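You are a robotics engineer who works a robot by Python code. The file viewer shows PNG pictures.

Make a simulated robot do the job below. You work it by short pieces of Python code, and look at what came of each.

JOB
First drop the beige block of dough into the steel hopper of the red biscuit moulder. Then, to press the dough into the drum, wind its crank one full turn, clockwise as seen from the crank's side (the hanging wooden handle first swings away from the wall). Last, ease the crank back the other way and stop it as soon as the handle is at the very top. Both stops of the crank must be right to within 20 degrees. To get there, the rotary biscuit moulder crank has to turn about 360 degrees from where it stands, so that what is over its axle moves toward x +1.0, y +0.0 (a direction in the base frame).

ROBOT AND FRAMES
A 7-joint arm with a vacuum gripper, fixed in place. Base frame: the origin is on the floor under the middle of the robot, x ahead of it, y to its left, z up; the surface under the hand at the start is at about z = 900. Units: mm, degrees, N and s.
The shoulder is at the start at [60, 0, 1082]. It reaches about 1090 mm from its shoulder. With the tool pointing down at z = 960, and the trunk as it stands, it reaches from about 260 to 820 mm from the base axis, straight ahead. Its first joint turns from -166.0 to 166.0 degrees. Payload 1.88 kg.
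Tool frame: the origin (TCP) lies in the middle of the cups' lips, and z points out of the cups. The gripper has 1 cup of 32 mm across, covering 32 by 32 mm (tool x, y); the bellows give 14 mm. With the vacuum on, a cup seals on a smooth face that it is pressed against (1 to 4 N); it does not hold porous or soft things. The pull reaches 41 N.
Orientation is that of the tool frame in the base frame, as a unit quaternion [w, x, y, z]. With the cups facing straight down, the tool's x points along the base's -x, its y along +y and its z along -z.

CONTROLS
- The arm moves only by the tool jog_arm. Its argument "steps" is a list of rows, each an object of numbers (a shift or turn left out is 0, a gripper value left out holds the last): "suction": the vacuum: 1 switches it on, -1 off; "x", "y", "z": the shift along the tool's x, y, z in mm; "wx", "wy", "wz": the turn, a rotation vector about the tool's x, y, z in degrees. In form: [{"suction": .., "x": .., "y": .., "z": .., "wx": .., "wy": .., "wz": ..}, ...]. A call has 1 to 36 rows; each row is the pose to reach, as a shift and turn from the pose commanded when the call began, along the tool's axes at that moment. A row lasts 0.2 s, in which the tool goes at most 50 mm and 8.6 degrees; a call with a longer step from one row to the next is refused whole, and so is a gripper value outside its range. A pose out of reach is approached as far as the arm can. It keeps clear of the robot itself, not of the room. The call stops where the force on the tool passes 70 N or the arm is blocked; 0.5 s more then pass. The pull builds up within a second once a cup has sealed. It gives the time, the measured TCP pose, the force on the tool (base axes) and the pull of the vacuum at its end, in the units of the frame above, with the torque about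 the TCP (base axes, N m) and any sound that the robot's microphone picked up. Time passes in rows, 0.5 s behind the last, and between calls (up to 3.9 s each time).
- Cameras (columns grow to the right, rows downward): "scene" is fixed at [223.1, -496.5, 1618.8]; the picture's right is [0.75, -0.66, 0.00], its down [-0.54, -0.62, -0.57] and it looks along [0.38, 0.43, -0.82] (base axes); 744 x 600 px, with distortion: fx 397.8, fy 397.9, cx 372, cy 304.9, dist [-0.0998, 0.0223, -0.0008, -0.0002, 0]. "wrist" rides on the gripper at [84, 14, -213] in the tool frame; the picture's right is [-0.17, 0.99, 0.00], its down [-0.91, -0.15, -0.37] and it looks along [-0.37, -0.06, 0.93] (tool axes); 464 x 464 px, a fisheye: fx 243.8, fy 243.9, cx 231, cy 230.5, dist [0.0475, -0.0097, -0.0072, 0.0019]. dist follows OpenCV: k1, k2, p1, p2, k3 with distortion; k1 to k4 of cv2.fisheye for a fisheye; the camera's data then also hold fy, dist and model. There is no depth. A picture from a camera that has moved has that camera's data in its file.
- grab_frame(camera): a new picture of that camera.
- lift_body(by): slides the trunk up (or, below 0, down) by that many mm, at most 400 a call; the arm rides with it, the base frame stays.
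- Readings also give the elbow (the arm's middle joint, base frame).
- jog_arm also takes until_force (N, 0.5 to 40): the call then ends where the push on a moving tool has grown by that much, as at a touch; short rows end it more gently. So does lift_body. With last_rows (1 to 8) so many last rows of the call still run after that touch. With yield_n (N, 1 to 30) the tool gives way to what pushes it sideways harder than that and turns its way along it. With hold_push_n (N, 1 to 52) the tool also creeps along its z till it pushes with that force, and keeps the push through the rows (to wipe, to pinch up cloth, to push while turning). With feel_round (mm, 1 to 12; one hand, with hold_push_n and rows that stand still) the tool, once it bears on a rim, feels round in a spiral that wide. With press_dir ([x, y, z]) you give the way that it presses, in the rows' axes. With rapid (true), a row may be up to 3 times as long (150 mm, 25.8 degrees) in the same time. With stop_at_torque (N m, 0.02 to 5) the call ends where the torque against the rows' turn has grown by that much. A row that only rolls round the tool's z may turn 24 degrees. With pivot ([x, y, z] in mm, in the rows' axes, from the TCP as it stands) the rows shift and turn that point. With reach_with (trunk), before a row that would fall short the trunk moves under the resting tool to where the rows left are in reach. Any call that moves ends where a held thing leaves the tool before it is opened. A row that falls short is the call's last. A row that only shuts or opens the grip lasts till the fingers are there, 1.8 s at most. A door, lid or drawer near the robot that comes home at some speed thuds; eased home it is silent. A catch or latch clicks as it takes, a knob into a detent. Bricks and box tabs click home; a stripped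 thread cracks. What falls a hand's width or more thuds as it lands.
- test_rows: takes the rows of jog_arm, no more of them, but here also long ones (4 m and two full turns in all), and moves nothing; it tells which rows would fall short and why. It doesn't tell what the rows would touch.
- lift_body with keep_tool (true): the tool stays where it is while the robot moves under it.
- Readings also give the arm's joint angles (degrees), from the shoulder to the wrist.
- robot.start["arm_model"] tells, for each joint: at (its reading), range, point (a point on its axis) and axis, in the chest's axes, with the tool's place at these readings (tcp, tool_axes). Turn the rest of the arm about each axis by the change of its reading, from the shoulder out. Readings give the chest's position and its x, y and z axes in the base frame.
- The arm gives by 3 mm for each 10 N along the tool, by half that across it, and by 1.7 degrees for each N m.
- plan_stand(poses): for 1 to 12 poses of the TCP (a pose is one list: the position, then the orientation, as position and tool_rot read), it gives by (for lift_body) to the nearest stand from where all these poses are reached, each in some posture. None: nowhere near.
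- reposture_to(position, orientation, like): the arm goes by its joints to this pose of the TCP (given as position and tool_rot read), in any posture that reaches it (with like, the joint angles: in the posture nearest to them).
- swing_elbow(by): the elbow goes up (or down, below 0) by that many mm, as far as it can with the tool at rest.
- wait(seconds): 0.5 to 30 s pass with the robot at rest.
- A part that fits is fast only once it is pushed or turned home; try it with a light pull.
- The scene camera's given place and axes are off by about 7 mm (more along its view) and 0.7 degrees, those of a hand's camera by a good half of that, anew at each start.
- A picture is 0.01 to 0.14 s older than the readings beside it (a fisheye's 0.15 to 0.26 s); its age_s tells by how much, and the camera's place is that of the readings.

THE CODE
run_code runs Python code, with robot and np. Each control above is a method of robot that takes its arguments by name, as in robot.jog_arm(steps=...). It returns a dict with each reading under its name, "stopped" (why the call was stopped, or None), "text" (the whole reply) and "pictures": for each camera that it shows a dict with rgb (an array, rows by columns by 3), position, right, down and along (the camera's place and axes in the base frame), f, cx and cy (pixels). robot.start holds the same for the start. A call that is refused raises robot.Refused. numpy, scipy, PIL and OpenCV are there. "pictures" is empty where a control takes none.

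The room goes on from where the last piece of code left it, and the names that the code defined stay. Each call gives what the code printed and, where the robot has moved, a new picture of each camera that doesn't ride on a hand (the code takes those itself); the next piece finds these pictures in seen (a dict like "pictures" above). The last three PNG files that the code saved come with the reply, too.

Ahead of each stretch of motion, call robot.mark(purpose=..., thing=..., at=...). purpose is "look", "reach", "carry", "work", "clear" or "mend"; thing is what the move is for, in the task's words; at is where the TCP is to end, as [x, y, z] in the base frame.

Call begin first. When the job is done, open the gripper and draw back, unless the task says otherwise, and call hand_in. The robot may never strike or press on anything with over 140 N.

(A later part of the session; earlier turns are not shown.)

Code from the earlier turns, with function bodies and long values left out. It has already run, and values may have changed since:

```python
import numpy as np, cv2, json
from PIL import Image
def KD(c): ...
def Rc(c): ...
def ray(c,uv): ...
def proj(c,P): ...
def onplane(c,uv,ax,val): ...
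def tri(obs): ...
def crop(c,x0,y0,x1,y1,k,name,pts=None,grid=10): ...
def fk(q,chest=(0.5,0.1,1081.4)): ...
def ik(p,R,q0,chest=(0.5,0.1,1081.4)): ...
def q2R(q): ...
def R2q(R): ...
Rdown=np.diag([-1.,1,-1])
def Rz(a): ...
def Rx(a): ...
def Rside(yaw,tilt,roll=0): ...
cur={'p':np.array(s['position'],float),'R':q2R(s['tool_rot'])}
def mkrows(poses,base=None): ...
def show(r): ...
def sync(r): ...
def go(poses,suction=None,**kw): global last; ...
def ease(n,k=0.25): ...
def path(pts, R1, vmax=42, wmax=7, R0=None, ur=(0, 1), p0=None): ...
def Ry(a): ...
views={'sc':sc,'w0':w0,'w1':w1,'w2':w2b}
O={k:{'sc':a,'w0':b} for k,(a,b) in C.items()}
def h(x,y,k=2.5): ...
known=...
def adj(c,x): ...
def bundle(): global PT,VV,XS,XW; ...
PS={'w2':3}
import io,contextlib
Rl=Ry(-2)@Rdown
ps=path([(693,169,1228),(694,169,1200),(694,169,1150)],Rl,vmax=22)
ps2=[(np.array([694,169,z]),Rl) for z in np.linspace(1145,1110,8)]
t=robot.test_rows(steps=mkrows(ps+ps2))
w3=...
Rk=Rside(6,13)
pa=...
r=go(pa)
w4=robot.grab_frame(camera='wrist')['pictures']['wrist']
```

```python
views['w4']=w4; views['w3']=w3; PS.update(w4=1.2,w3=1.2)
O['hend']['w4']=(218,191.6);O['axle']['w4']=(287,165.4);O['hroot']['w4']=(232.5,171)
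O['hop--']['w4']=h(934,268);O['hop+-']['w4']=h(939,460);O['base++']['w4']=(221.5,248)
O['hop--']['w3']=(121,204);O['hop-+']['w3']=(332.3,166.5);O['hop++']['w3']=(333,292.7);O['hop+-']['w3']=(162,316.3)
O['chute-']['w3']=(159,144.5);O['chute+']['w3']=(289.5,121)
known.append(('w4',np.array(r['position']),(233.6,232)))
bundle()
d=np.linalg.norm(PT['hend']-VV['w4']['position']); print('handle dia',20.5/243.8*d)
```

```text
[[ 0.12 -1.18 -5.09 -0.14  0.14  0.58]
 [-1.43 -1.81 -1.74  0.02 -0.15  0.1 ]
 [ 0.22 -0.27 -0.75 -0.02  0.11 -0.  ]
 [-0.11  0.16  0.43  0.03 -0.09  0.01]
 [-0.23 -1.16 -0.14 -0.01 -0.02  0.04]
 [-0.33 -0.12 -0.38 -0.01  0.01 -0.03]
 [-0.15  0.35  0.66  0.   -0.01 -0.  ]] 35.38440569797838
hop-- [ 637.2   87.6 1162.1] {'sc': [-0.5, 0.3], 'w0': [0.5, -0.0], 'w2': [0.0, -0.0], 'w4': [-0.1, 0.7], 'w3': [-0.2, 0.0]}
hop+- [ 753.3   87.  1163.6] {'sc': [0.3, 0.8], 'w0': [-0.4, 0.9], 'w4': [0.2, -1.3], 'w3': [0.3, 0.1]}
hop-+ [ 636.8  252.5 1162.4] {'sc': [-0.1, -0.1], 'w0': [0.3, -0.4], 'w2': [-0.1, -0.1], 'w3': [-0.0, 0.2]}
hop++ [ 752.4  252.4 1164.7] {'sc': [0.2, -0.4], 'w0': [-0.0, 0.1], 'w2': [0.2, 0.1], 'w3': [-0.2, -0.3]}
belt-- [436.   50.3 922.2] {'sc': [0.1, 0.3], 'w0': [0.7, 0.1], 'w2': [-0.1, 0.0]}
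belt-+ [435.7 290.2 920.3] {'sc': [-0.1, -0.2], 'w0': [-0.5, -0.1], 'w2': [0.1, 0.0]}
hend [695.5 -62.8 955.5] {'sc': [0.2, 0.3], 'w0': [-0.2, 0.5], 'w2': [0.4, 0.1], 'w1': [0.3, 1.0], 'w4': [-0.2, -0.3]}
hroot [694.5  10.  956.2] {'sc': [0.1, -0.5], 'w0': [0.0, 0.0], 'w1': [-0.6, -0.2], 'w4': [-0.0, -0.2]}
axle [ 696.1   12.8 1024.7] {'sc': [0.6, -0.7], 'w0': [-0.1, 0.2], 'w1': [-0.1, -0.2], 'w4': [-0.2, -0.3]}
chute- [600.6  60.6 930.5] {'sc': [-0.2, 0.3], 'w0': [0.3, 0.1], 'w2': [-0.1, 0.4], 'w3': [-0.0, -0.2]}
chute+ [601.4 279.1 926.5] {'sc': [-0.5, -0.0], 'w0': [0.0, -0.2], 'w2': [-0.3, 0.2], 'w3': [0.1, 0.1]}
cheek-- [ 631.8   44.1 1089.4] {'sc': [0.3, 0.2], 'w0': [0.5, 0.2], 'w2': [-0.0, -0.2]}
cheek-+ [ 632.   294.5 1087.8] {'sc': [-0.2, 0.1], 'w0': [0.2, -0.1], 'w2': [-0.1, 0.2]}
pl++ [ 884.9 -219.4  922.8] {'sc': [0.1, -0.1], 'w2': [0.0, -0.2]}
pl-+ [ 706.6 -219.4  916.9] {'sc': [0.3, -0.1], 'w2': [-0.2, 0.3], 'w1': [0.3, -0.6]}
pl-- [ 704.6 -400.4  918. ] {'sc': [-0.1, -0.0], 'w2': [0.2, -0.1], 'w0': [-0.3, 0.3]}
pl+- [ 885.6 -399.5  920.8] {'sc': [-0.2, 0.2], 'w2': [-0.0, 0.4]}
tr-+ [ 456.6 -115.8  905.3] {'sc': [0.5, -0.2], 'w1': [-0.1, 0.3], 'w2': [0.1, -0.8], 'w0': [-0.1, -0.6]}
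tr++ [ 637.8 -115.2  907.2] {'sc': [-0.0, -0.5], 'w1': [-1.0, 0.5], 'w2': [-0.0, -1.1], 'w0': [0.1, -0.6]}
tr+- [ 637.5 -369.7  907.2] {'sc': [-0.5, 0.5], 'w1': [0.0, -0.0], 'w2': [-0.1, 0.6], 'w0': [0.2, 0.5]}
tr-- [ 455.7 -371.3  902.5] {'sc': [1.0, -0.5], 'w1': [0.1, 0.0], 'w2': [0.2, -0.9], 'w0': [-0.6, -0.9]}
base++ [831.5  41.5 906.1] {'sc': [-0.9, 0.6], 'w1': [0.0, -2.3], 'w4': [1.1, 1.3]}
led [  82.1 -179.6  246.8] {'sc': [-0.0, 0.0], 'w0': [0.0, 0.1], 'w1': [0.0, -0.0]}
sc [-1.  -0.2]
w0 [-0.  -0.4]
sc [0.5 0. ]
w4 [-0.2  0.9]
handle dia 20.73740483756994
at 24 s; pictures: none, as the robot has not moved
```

```python
CX,CZ,RF,YF=695.,1025.5,72.,-36.
def cp(a,R=None,y=None):
    R=RF if R is None else R
    return np.array([CX-R*np.sin(np.radians(a)),YF if y is None else y,CZ-R*np.cos(np.radians(a))])
p_in=path([cp(-31,y=-60),cp(-31)],Rk,vmax=18)
arc=[(cp(a),Rk) for a in [-27,-22,-16,-9,-1,8,18,28,38,47,54,58,60]]
print(robot.test_rows(steps=mkrows(p_in+[(cp(a),Rk) for a in range(-20,345,15)]))['text'])
robot.mark(purpose='reach',thing='crank handle',at=cp(-31).round().tolist())
r=go(p_in)
robot.mark(purpose='work',thing='crank of the biscuit moulder',at=cp(60).round().tolist())
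r=go(arc)
def look(name='a.png'):
    w=robot.grab_frame(camera='wrist')['pictures']['wrist']
    crop(w,120,110,360,350,4,name,pts=proj(adj(w,XW),[[CX,12,CZ]]+[cp(a,70,-63) for a in range(0,360,10)]))
    return w
w5=look()
```

```text
every row is in reach
{'t': 25.1, 'stopped': None, 'position': [730.7, -34.7, 964.9], 'tool_rot': [0.031, 0.039, 0.781, 0.623], 'wrist_force': [-1.2, 0.0, 0.4], 'wrist_torque': [0.02, -0.03, -0.02], 'pull': 0.0, 'joint angles': [27.4, 60.3, 13.1, 47.9, 22.8, 126.2, -80.6], 'chest position': [0.8, -0.8, 1081.3]}
{'t': 28.0, 'stopped': None, 'position': [633.4, -36.9, 989.4], 'tool_rot': [0.029, 0.038, 0.78, 0.623], 'wrist_force': [1.6, -0.3, -3.0], 'wrist_torque': [0.1, 0.03, 0.04], 'pull': 0.1, 'joint angles': [31.5, 41.4, 22.0, 68.6, 19.6, 124.0, -90.5], 'chest position': [0.9, -0.9, 1081.3]}
at 28 s; pictures: scene, a.png
```

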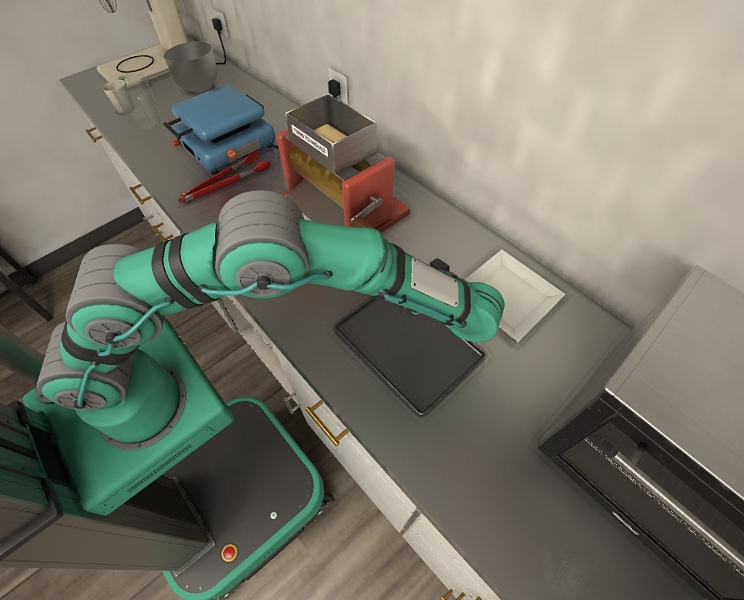

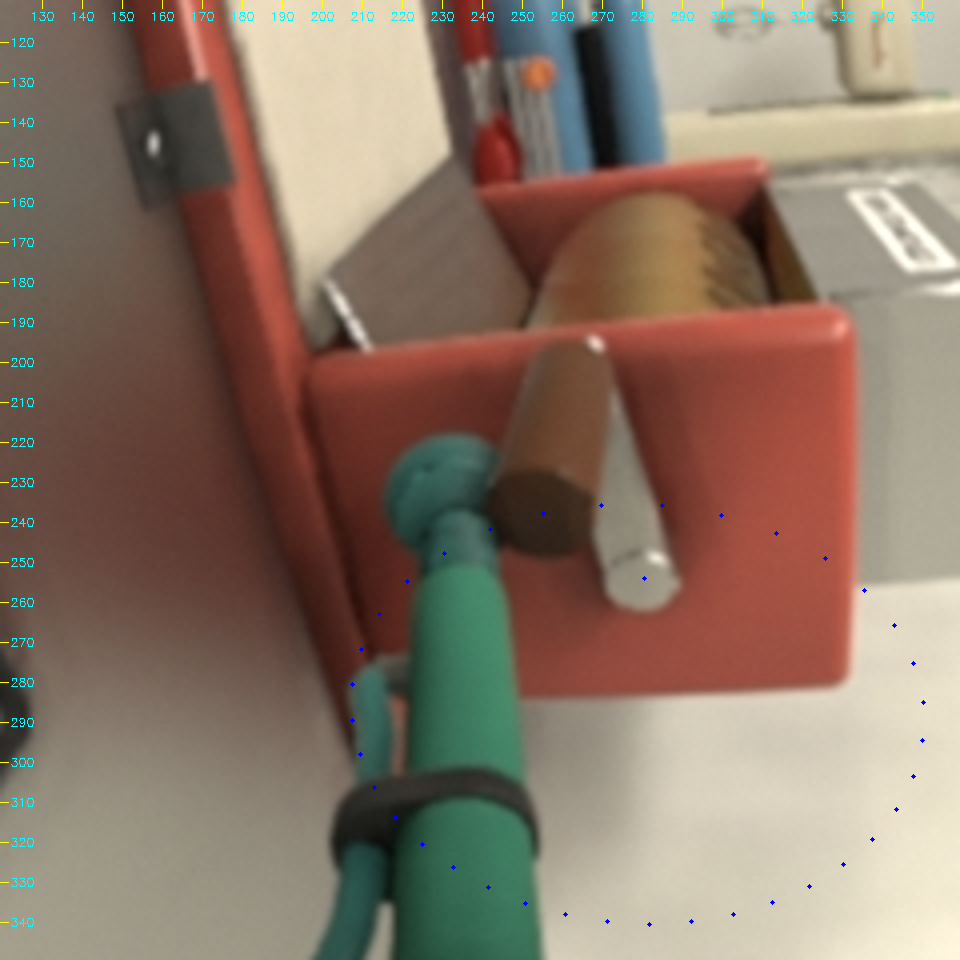

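```python
def hang(w,uv):
    P=onplane(adj(w,XW),uv,1,-63); return np.degrees(np.arctan2(-(P[0]-CX),-(P[2]-CZ)))%360,np.hypot(P[0]-CX,P[2]-CZ)
print(hang(w5,(254.5,237.5)))
A=60+(339-60)*ease(26,0.18)
arc=[(cp(a),Rk) for a in A]
robot.mark(purpose='work',thing='crank of the biscuit moulder',at=cp(339).round().tolist())
r=go(arc)
w6=look()
s6=robot.grab_frame(camera='scene')['pictures']['scene']
crop(s6,270,90,440,260,6,'b.png')
```

```text
(np.float64(79.45853049378667), np.float64(70.52379723824033))
{'t': 33.5, 'stopped': None, 'position': [721.2, -36.7, 960.7], 'tool_rot': [0.033, 0.039, 0.78, 0.624], 'wrist_force': [3.2, -0.4, 2.4], 'wrist_torque': [0.0, 0.07, -0.02], 'pull': 0.1, 'joint angles': [27.8, 58.2, 15.5, 49.2, 22.7, 125.6, -82.0], 'chest position': [0.9, -0.8, 1081.4]}
at 34 s; pictures: scene, a.png, b.png
```

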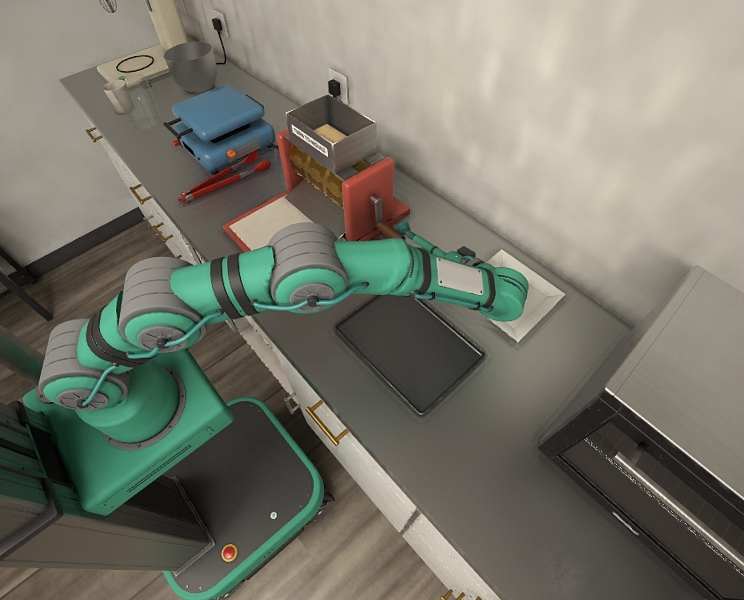

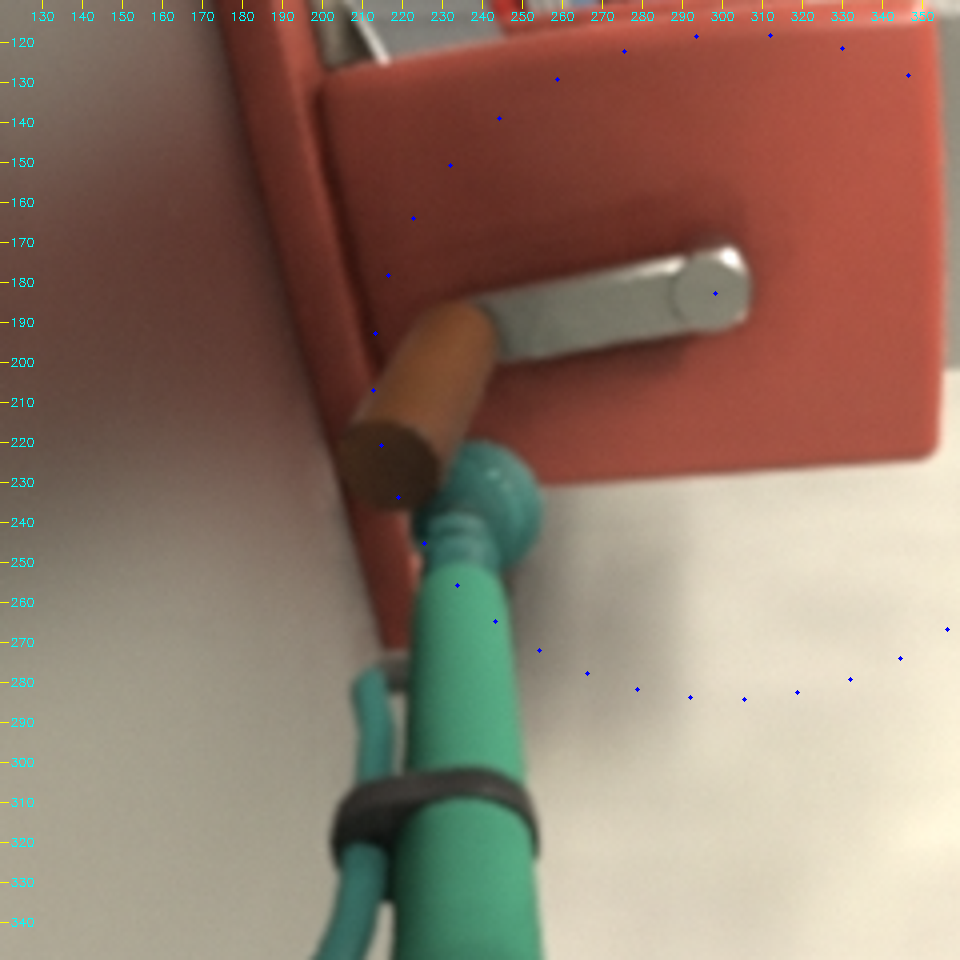

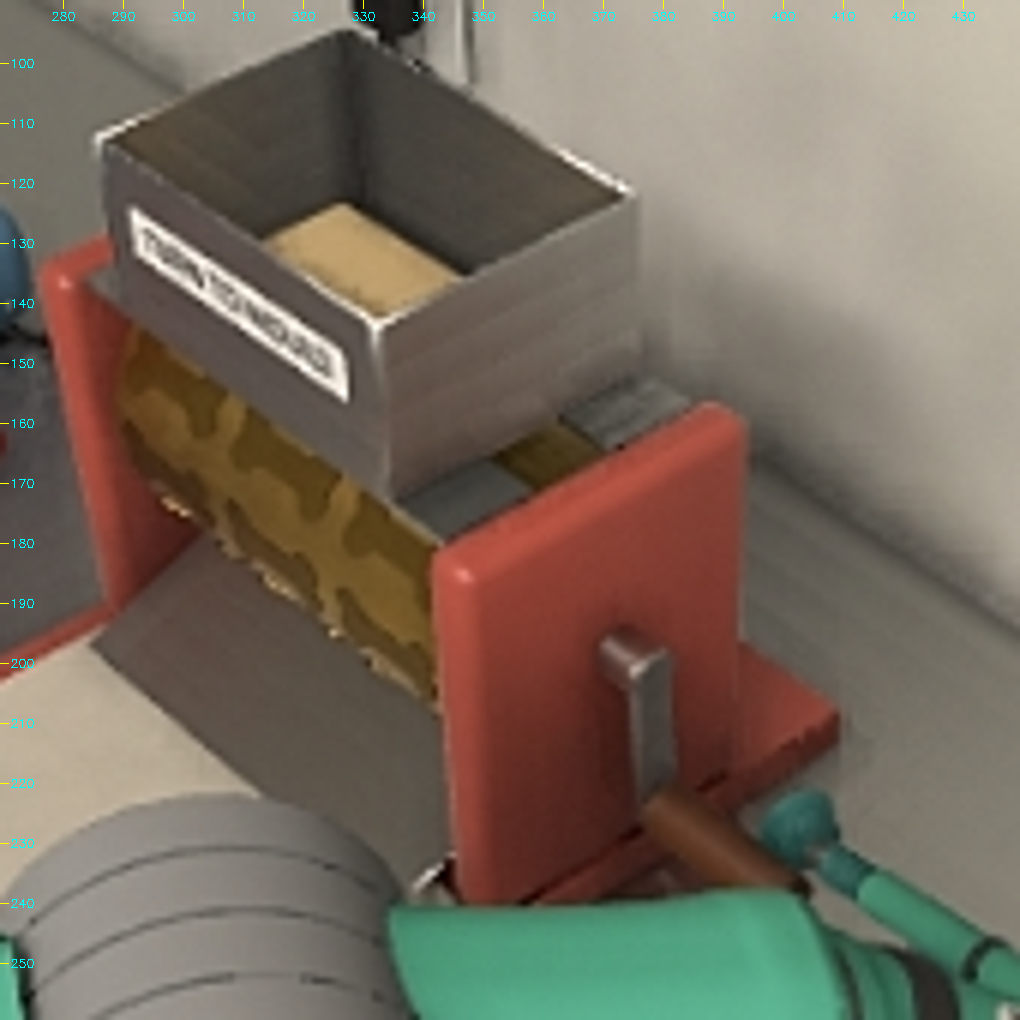

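```python
print(hang(w6,(217,226)))
hc=np.array([699,YF,955.7])
hop=[(hc+rr*np.array([np.cos(np.radians(b)),0,np.sin(np.radians(b))]),Rk) for b,rr in [(22,28),(38,35),(62,39),(92,40),(122,40),(148,39),(165,37)]]
print([p.round() for p,_ in hop],cp(24).round())
A=24+(-162-24)*ease(28,0.15)
arc=[(cp(a),Rk) for a in A]
print(robot.test_rows(steps=mkrows(hop+arc))['text'])
robot.mark(purpose='work',thing='crank of the biscuit moulder',at=cp(-162).round().tolist())
r=go(hop+arc)
w7=look()
s7=robot.grab_frame(camera='scene')['pictures']['scene']
crop(s7,270,90,440,260,6,'b.png')
```

```text
(np.float64(356.0570138528875), np.float64(69.36626382202272))
[array([725., -36., 966.]), array([727., -36., 977.]), array([717., -36., 990.]), array([698., -36., 996.]), array([678., -36., 990.]), array([666., -36., 976.]), array([663., -36., 965.])] [666. -36. 960.]
every row is in reach
{'t': 40.9, 'stopped': None, 'position': [717.6, -36.4, 1095.6], 'tool_rot': [0.032, 0.038, 0.78, 0.624], 'wrist_force': [3.1, -0.4, -1.1], 'wrist_torque': [0.01, -0.04, 0.0], 'pull': 0.1, 'joint angles': [28.0, 48.4, 12.7, 51.7, 20.5, 132.4, -76.7], 'chest position': [1.1, -0.8, 1081.3]}
at 41 s; pictures: scene, a.png, b.png
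```

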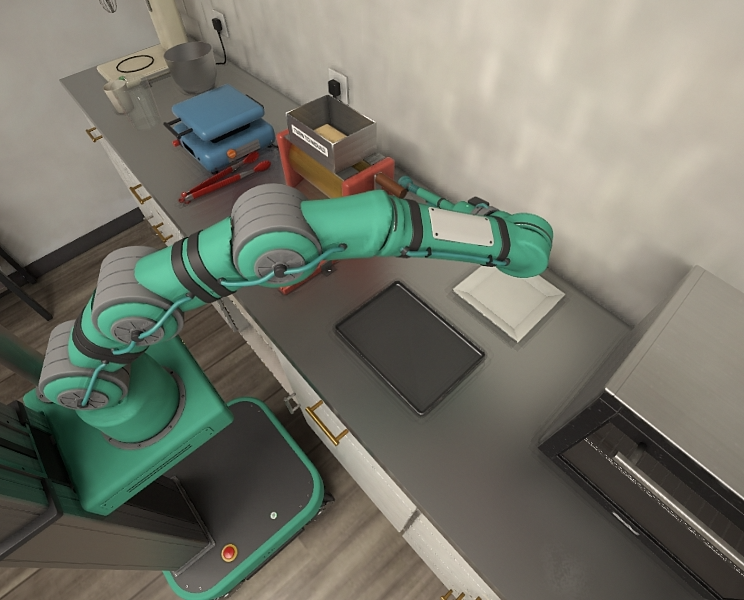

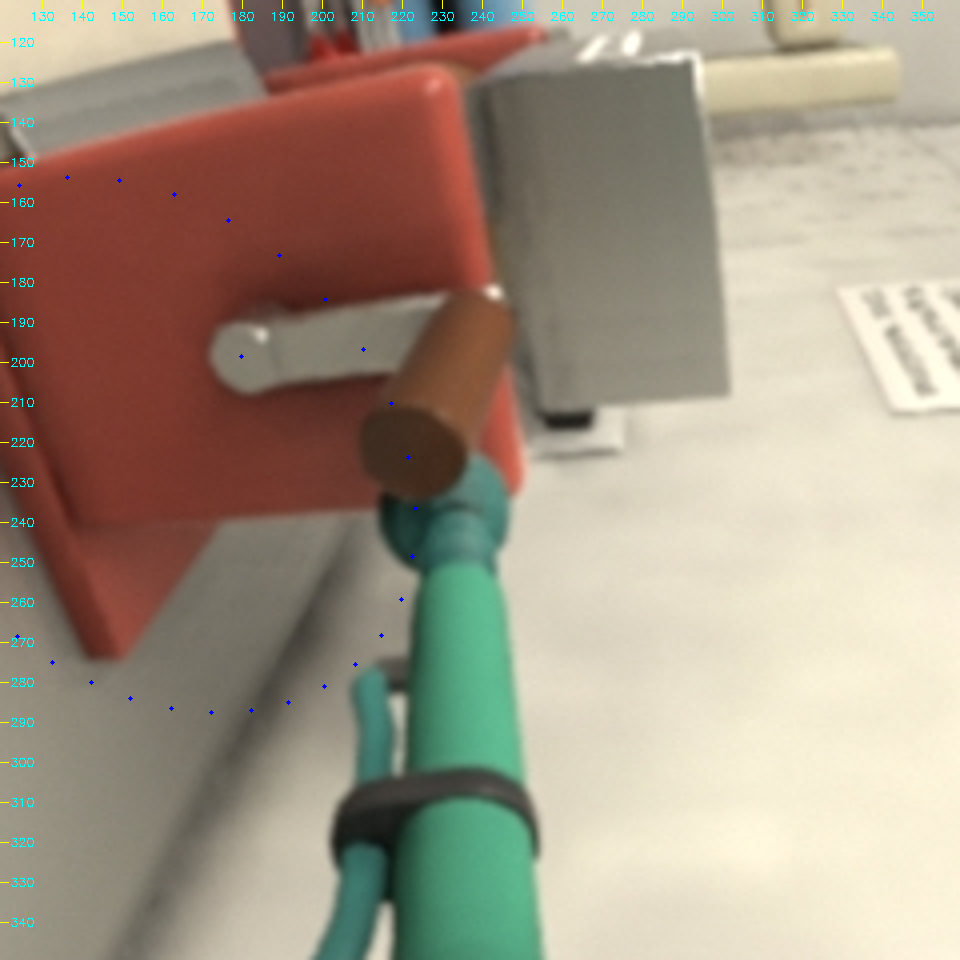

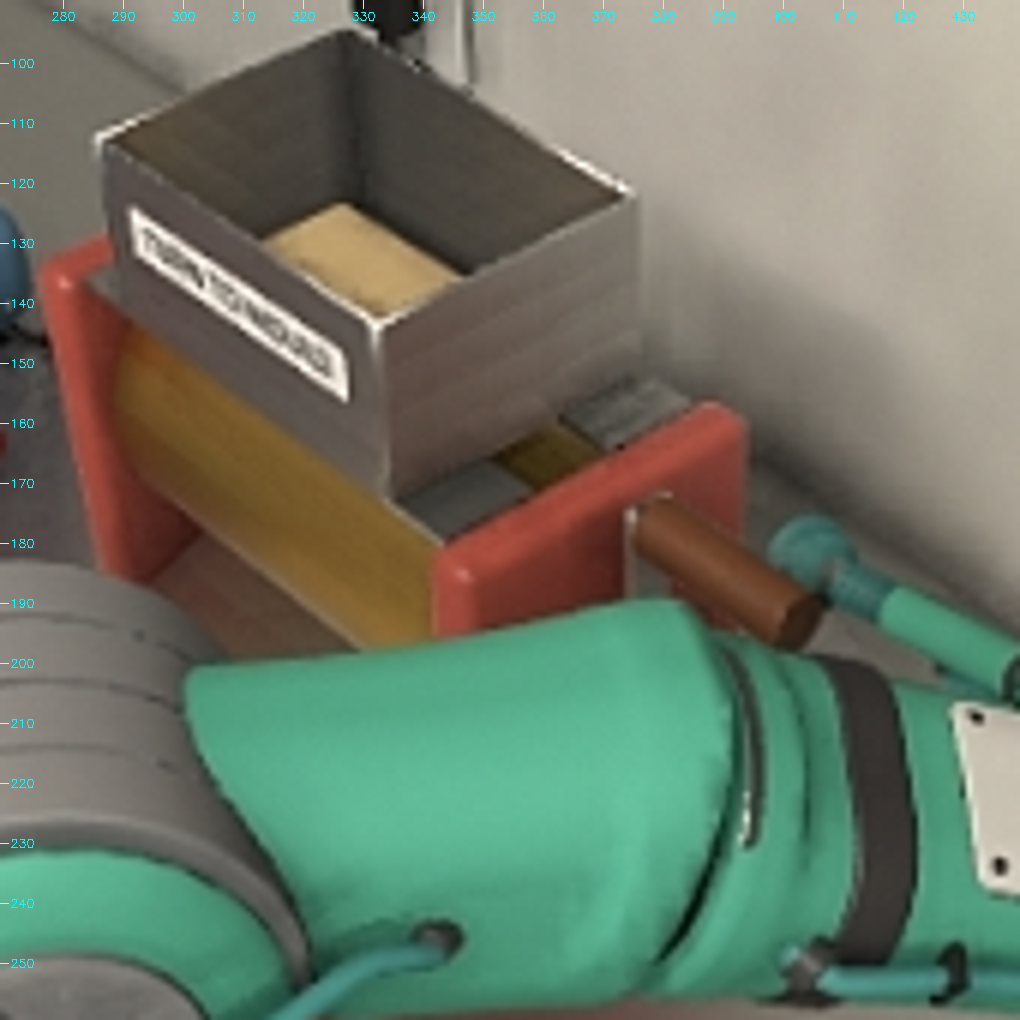

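```python
print(hang(w7,(223,222.7)))
ps=[(np.array([724,-36,1095.]),Rk),(np.array([731,-40,1096.]),Rk)]
ps+=[(np.array(p,float),Rk) for p in [(735,-54,1099),(734,-76,1106),(727,-102,1119),(717,-124,1135),(709,-137,1148),(705,-142,1155)]]
print(robot.test_rows(steps=mkrows(ps))['text'])
robot.mark(purpose='clear',thing='crank handle',at=[705,-142,1155])
r=go(ps)
w8=robot.grab_frame(camera='wrist')['pictures']['wrist']
crop(w8,100,110,340,350,4,'a.png',pts=proj(adj(w8,XW),[[CX,12,CZ]]+[cp(a,70,-63) for a in (160,180,200)]))
s8=robot.grab_frame(camera='scene')['pictures']['scene']
crop(s8,270,90,440,260,6,'b.png',pts=proj(VV['sc'],[cp(a,70,-63) for a in (160,180,200)]))
```

```text
(np.float64(179.31209555425124), np.float64(71.31472169695549))
every row is in reach
{'t': 43.1, 'stopped': None, 'position': [706.7, -142.4, 1155.5], 'tool_rot': [0.032, 0.039, 0.781, 0.623], 'wrist_force': [-0.7, -0.7, -0.2], 'wrist_torque': [0.0, 0.04, 0.02], 'pull': 0.0, 'joint angles': [35.5, 62.8, 0.4, 33.0, 0.9, 160.7, -85.3], 'chest position': [0.8, -1.1, 1081.3]}
at 43 s; pictures: scene, a.png, b.png
```

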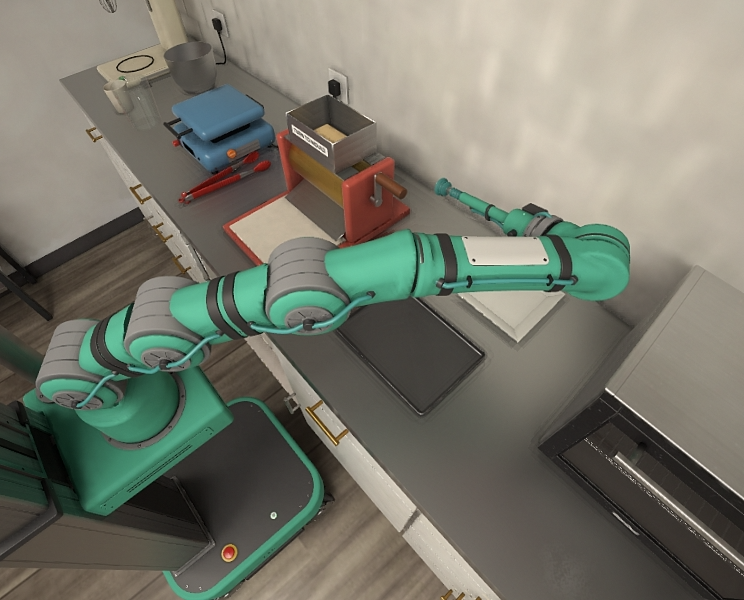

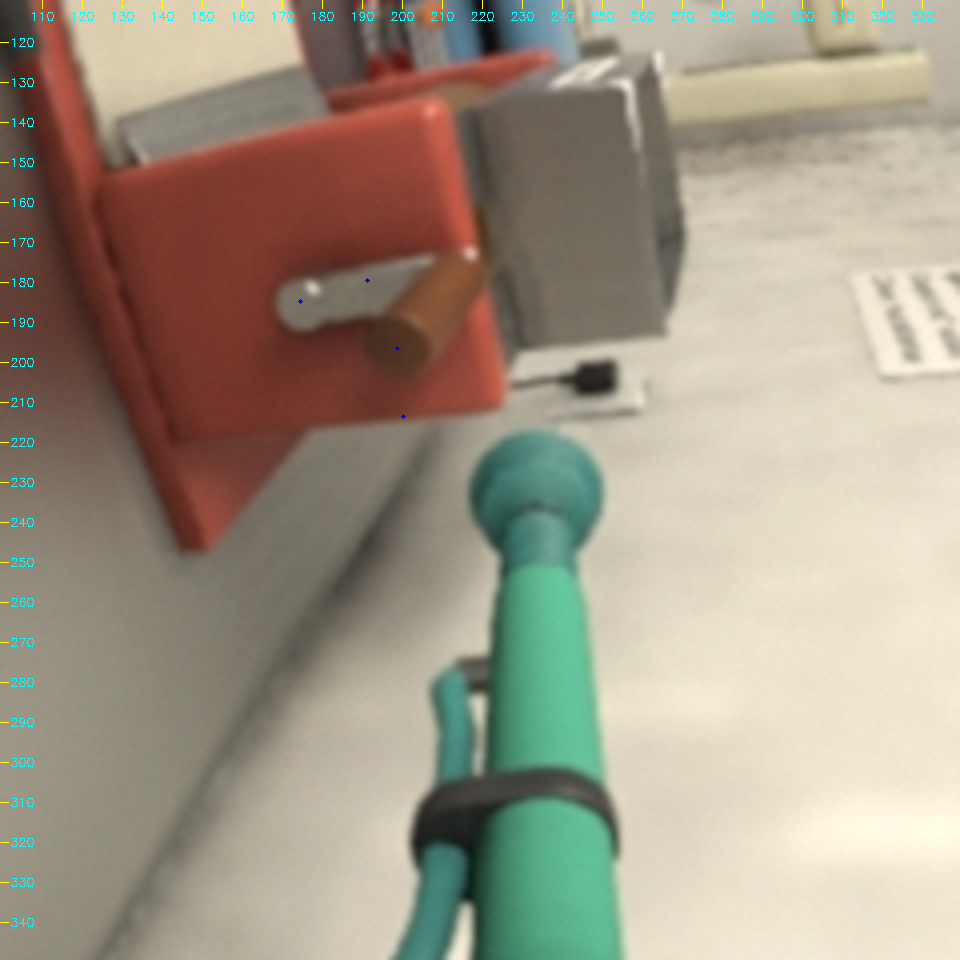

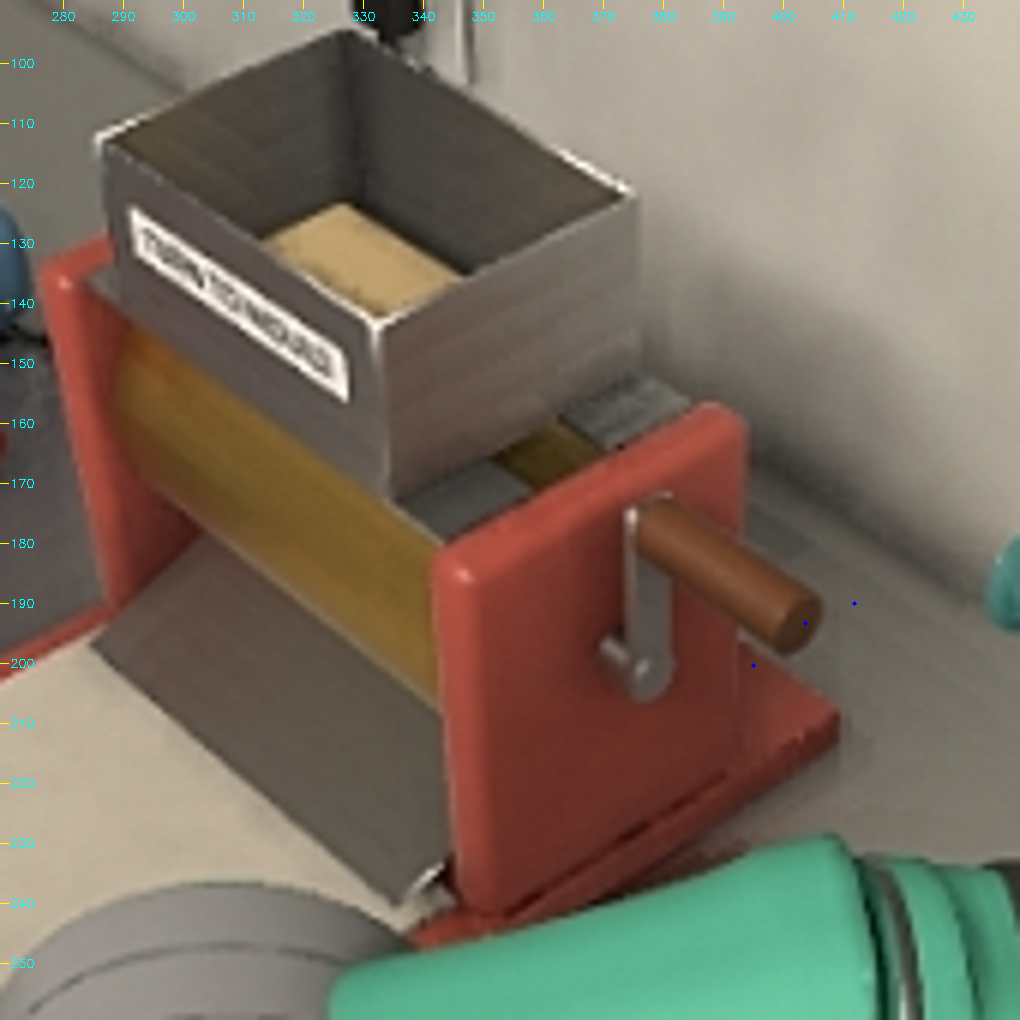

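Request:
hand_in()

```text
Handed in.
```

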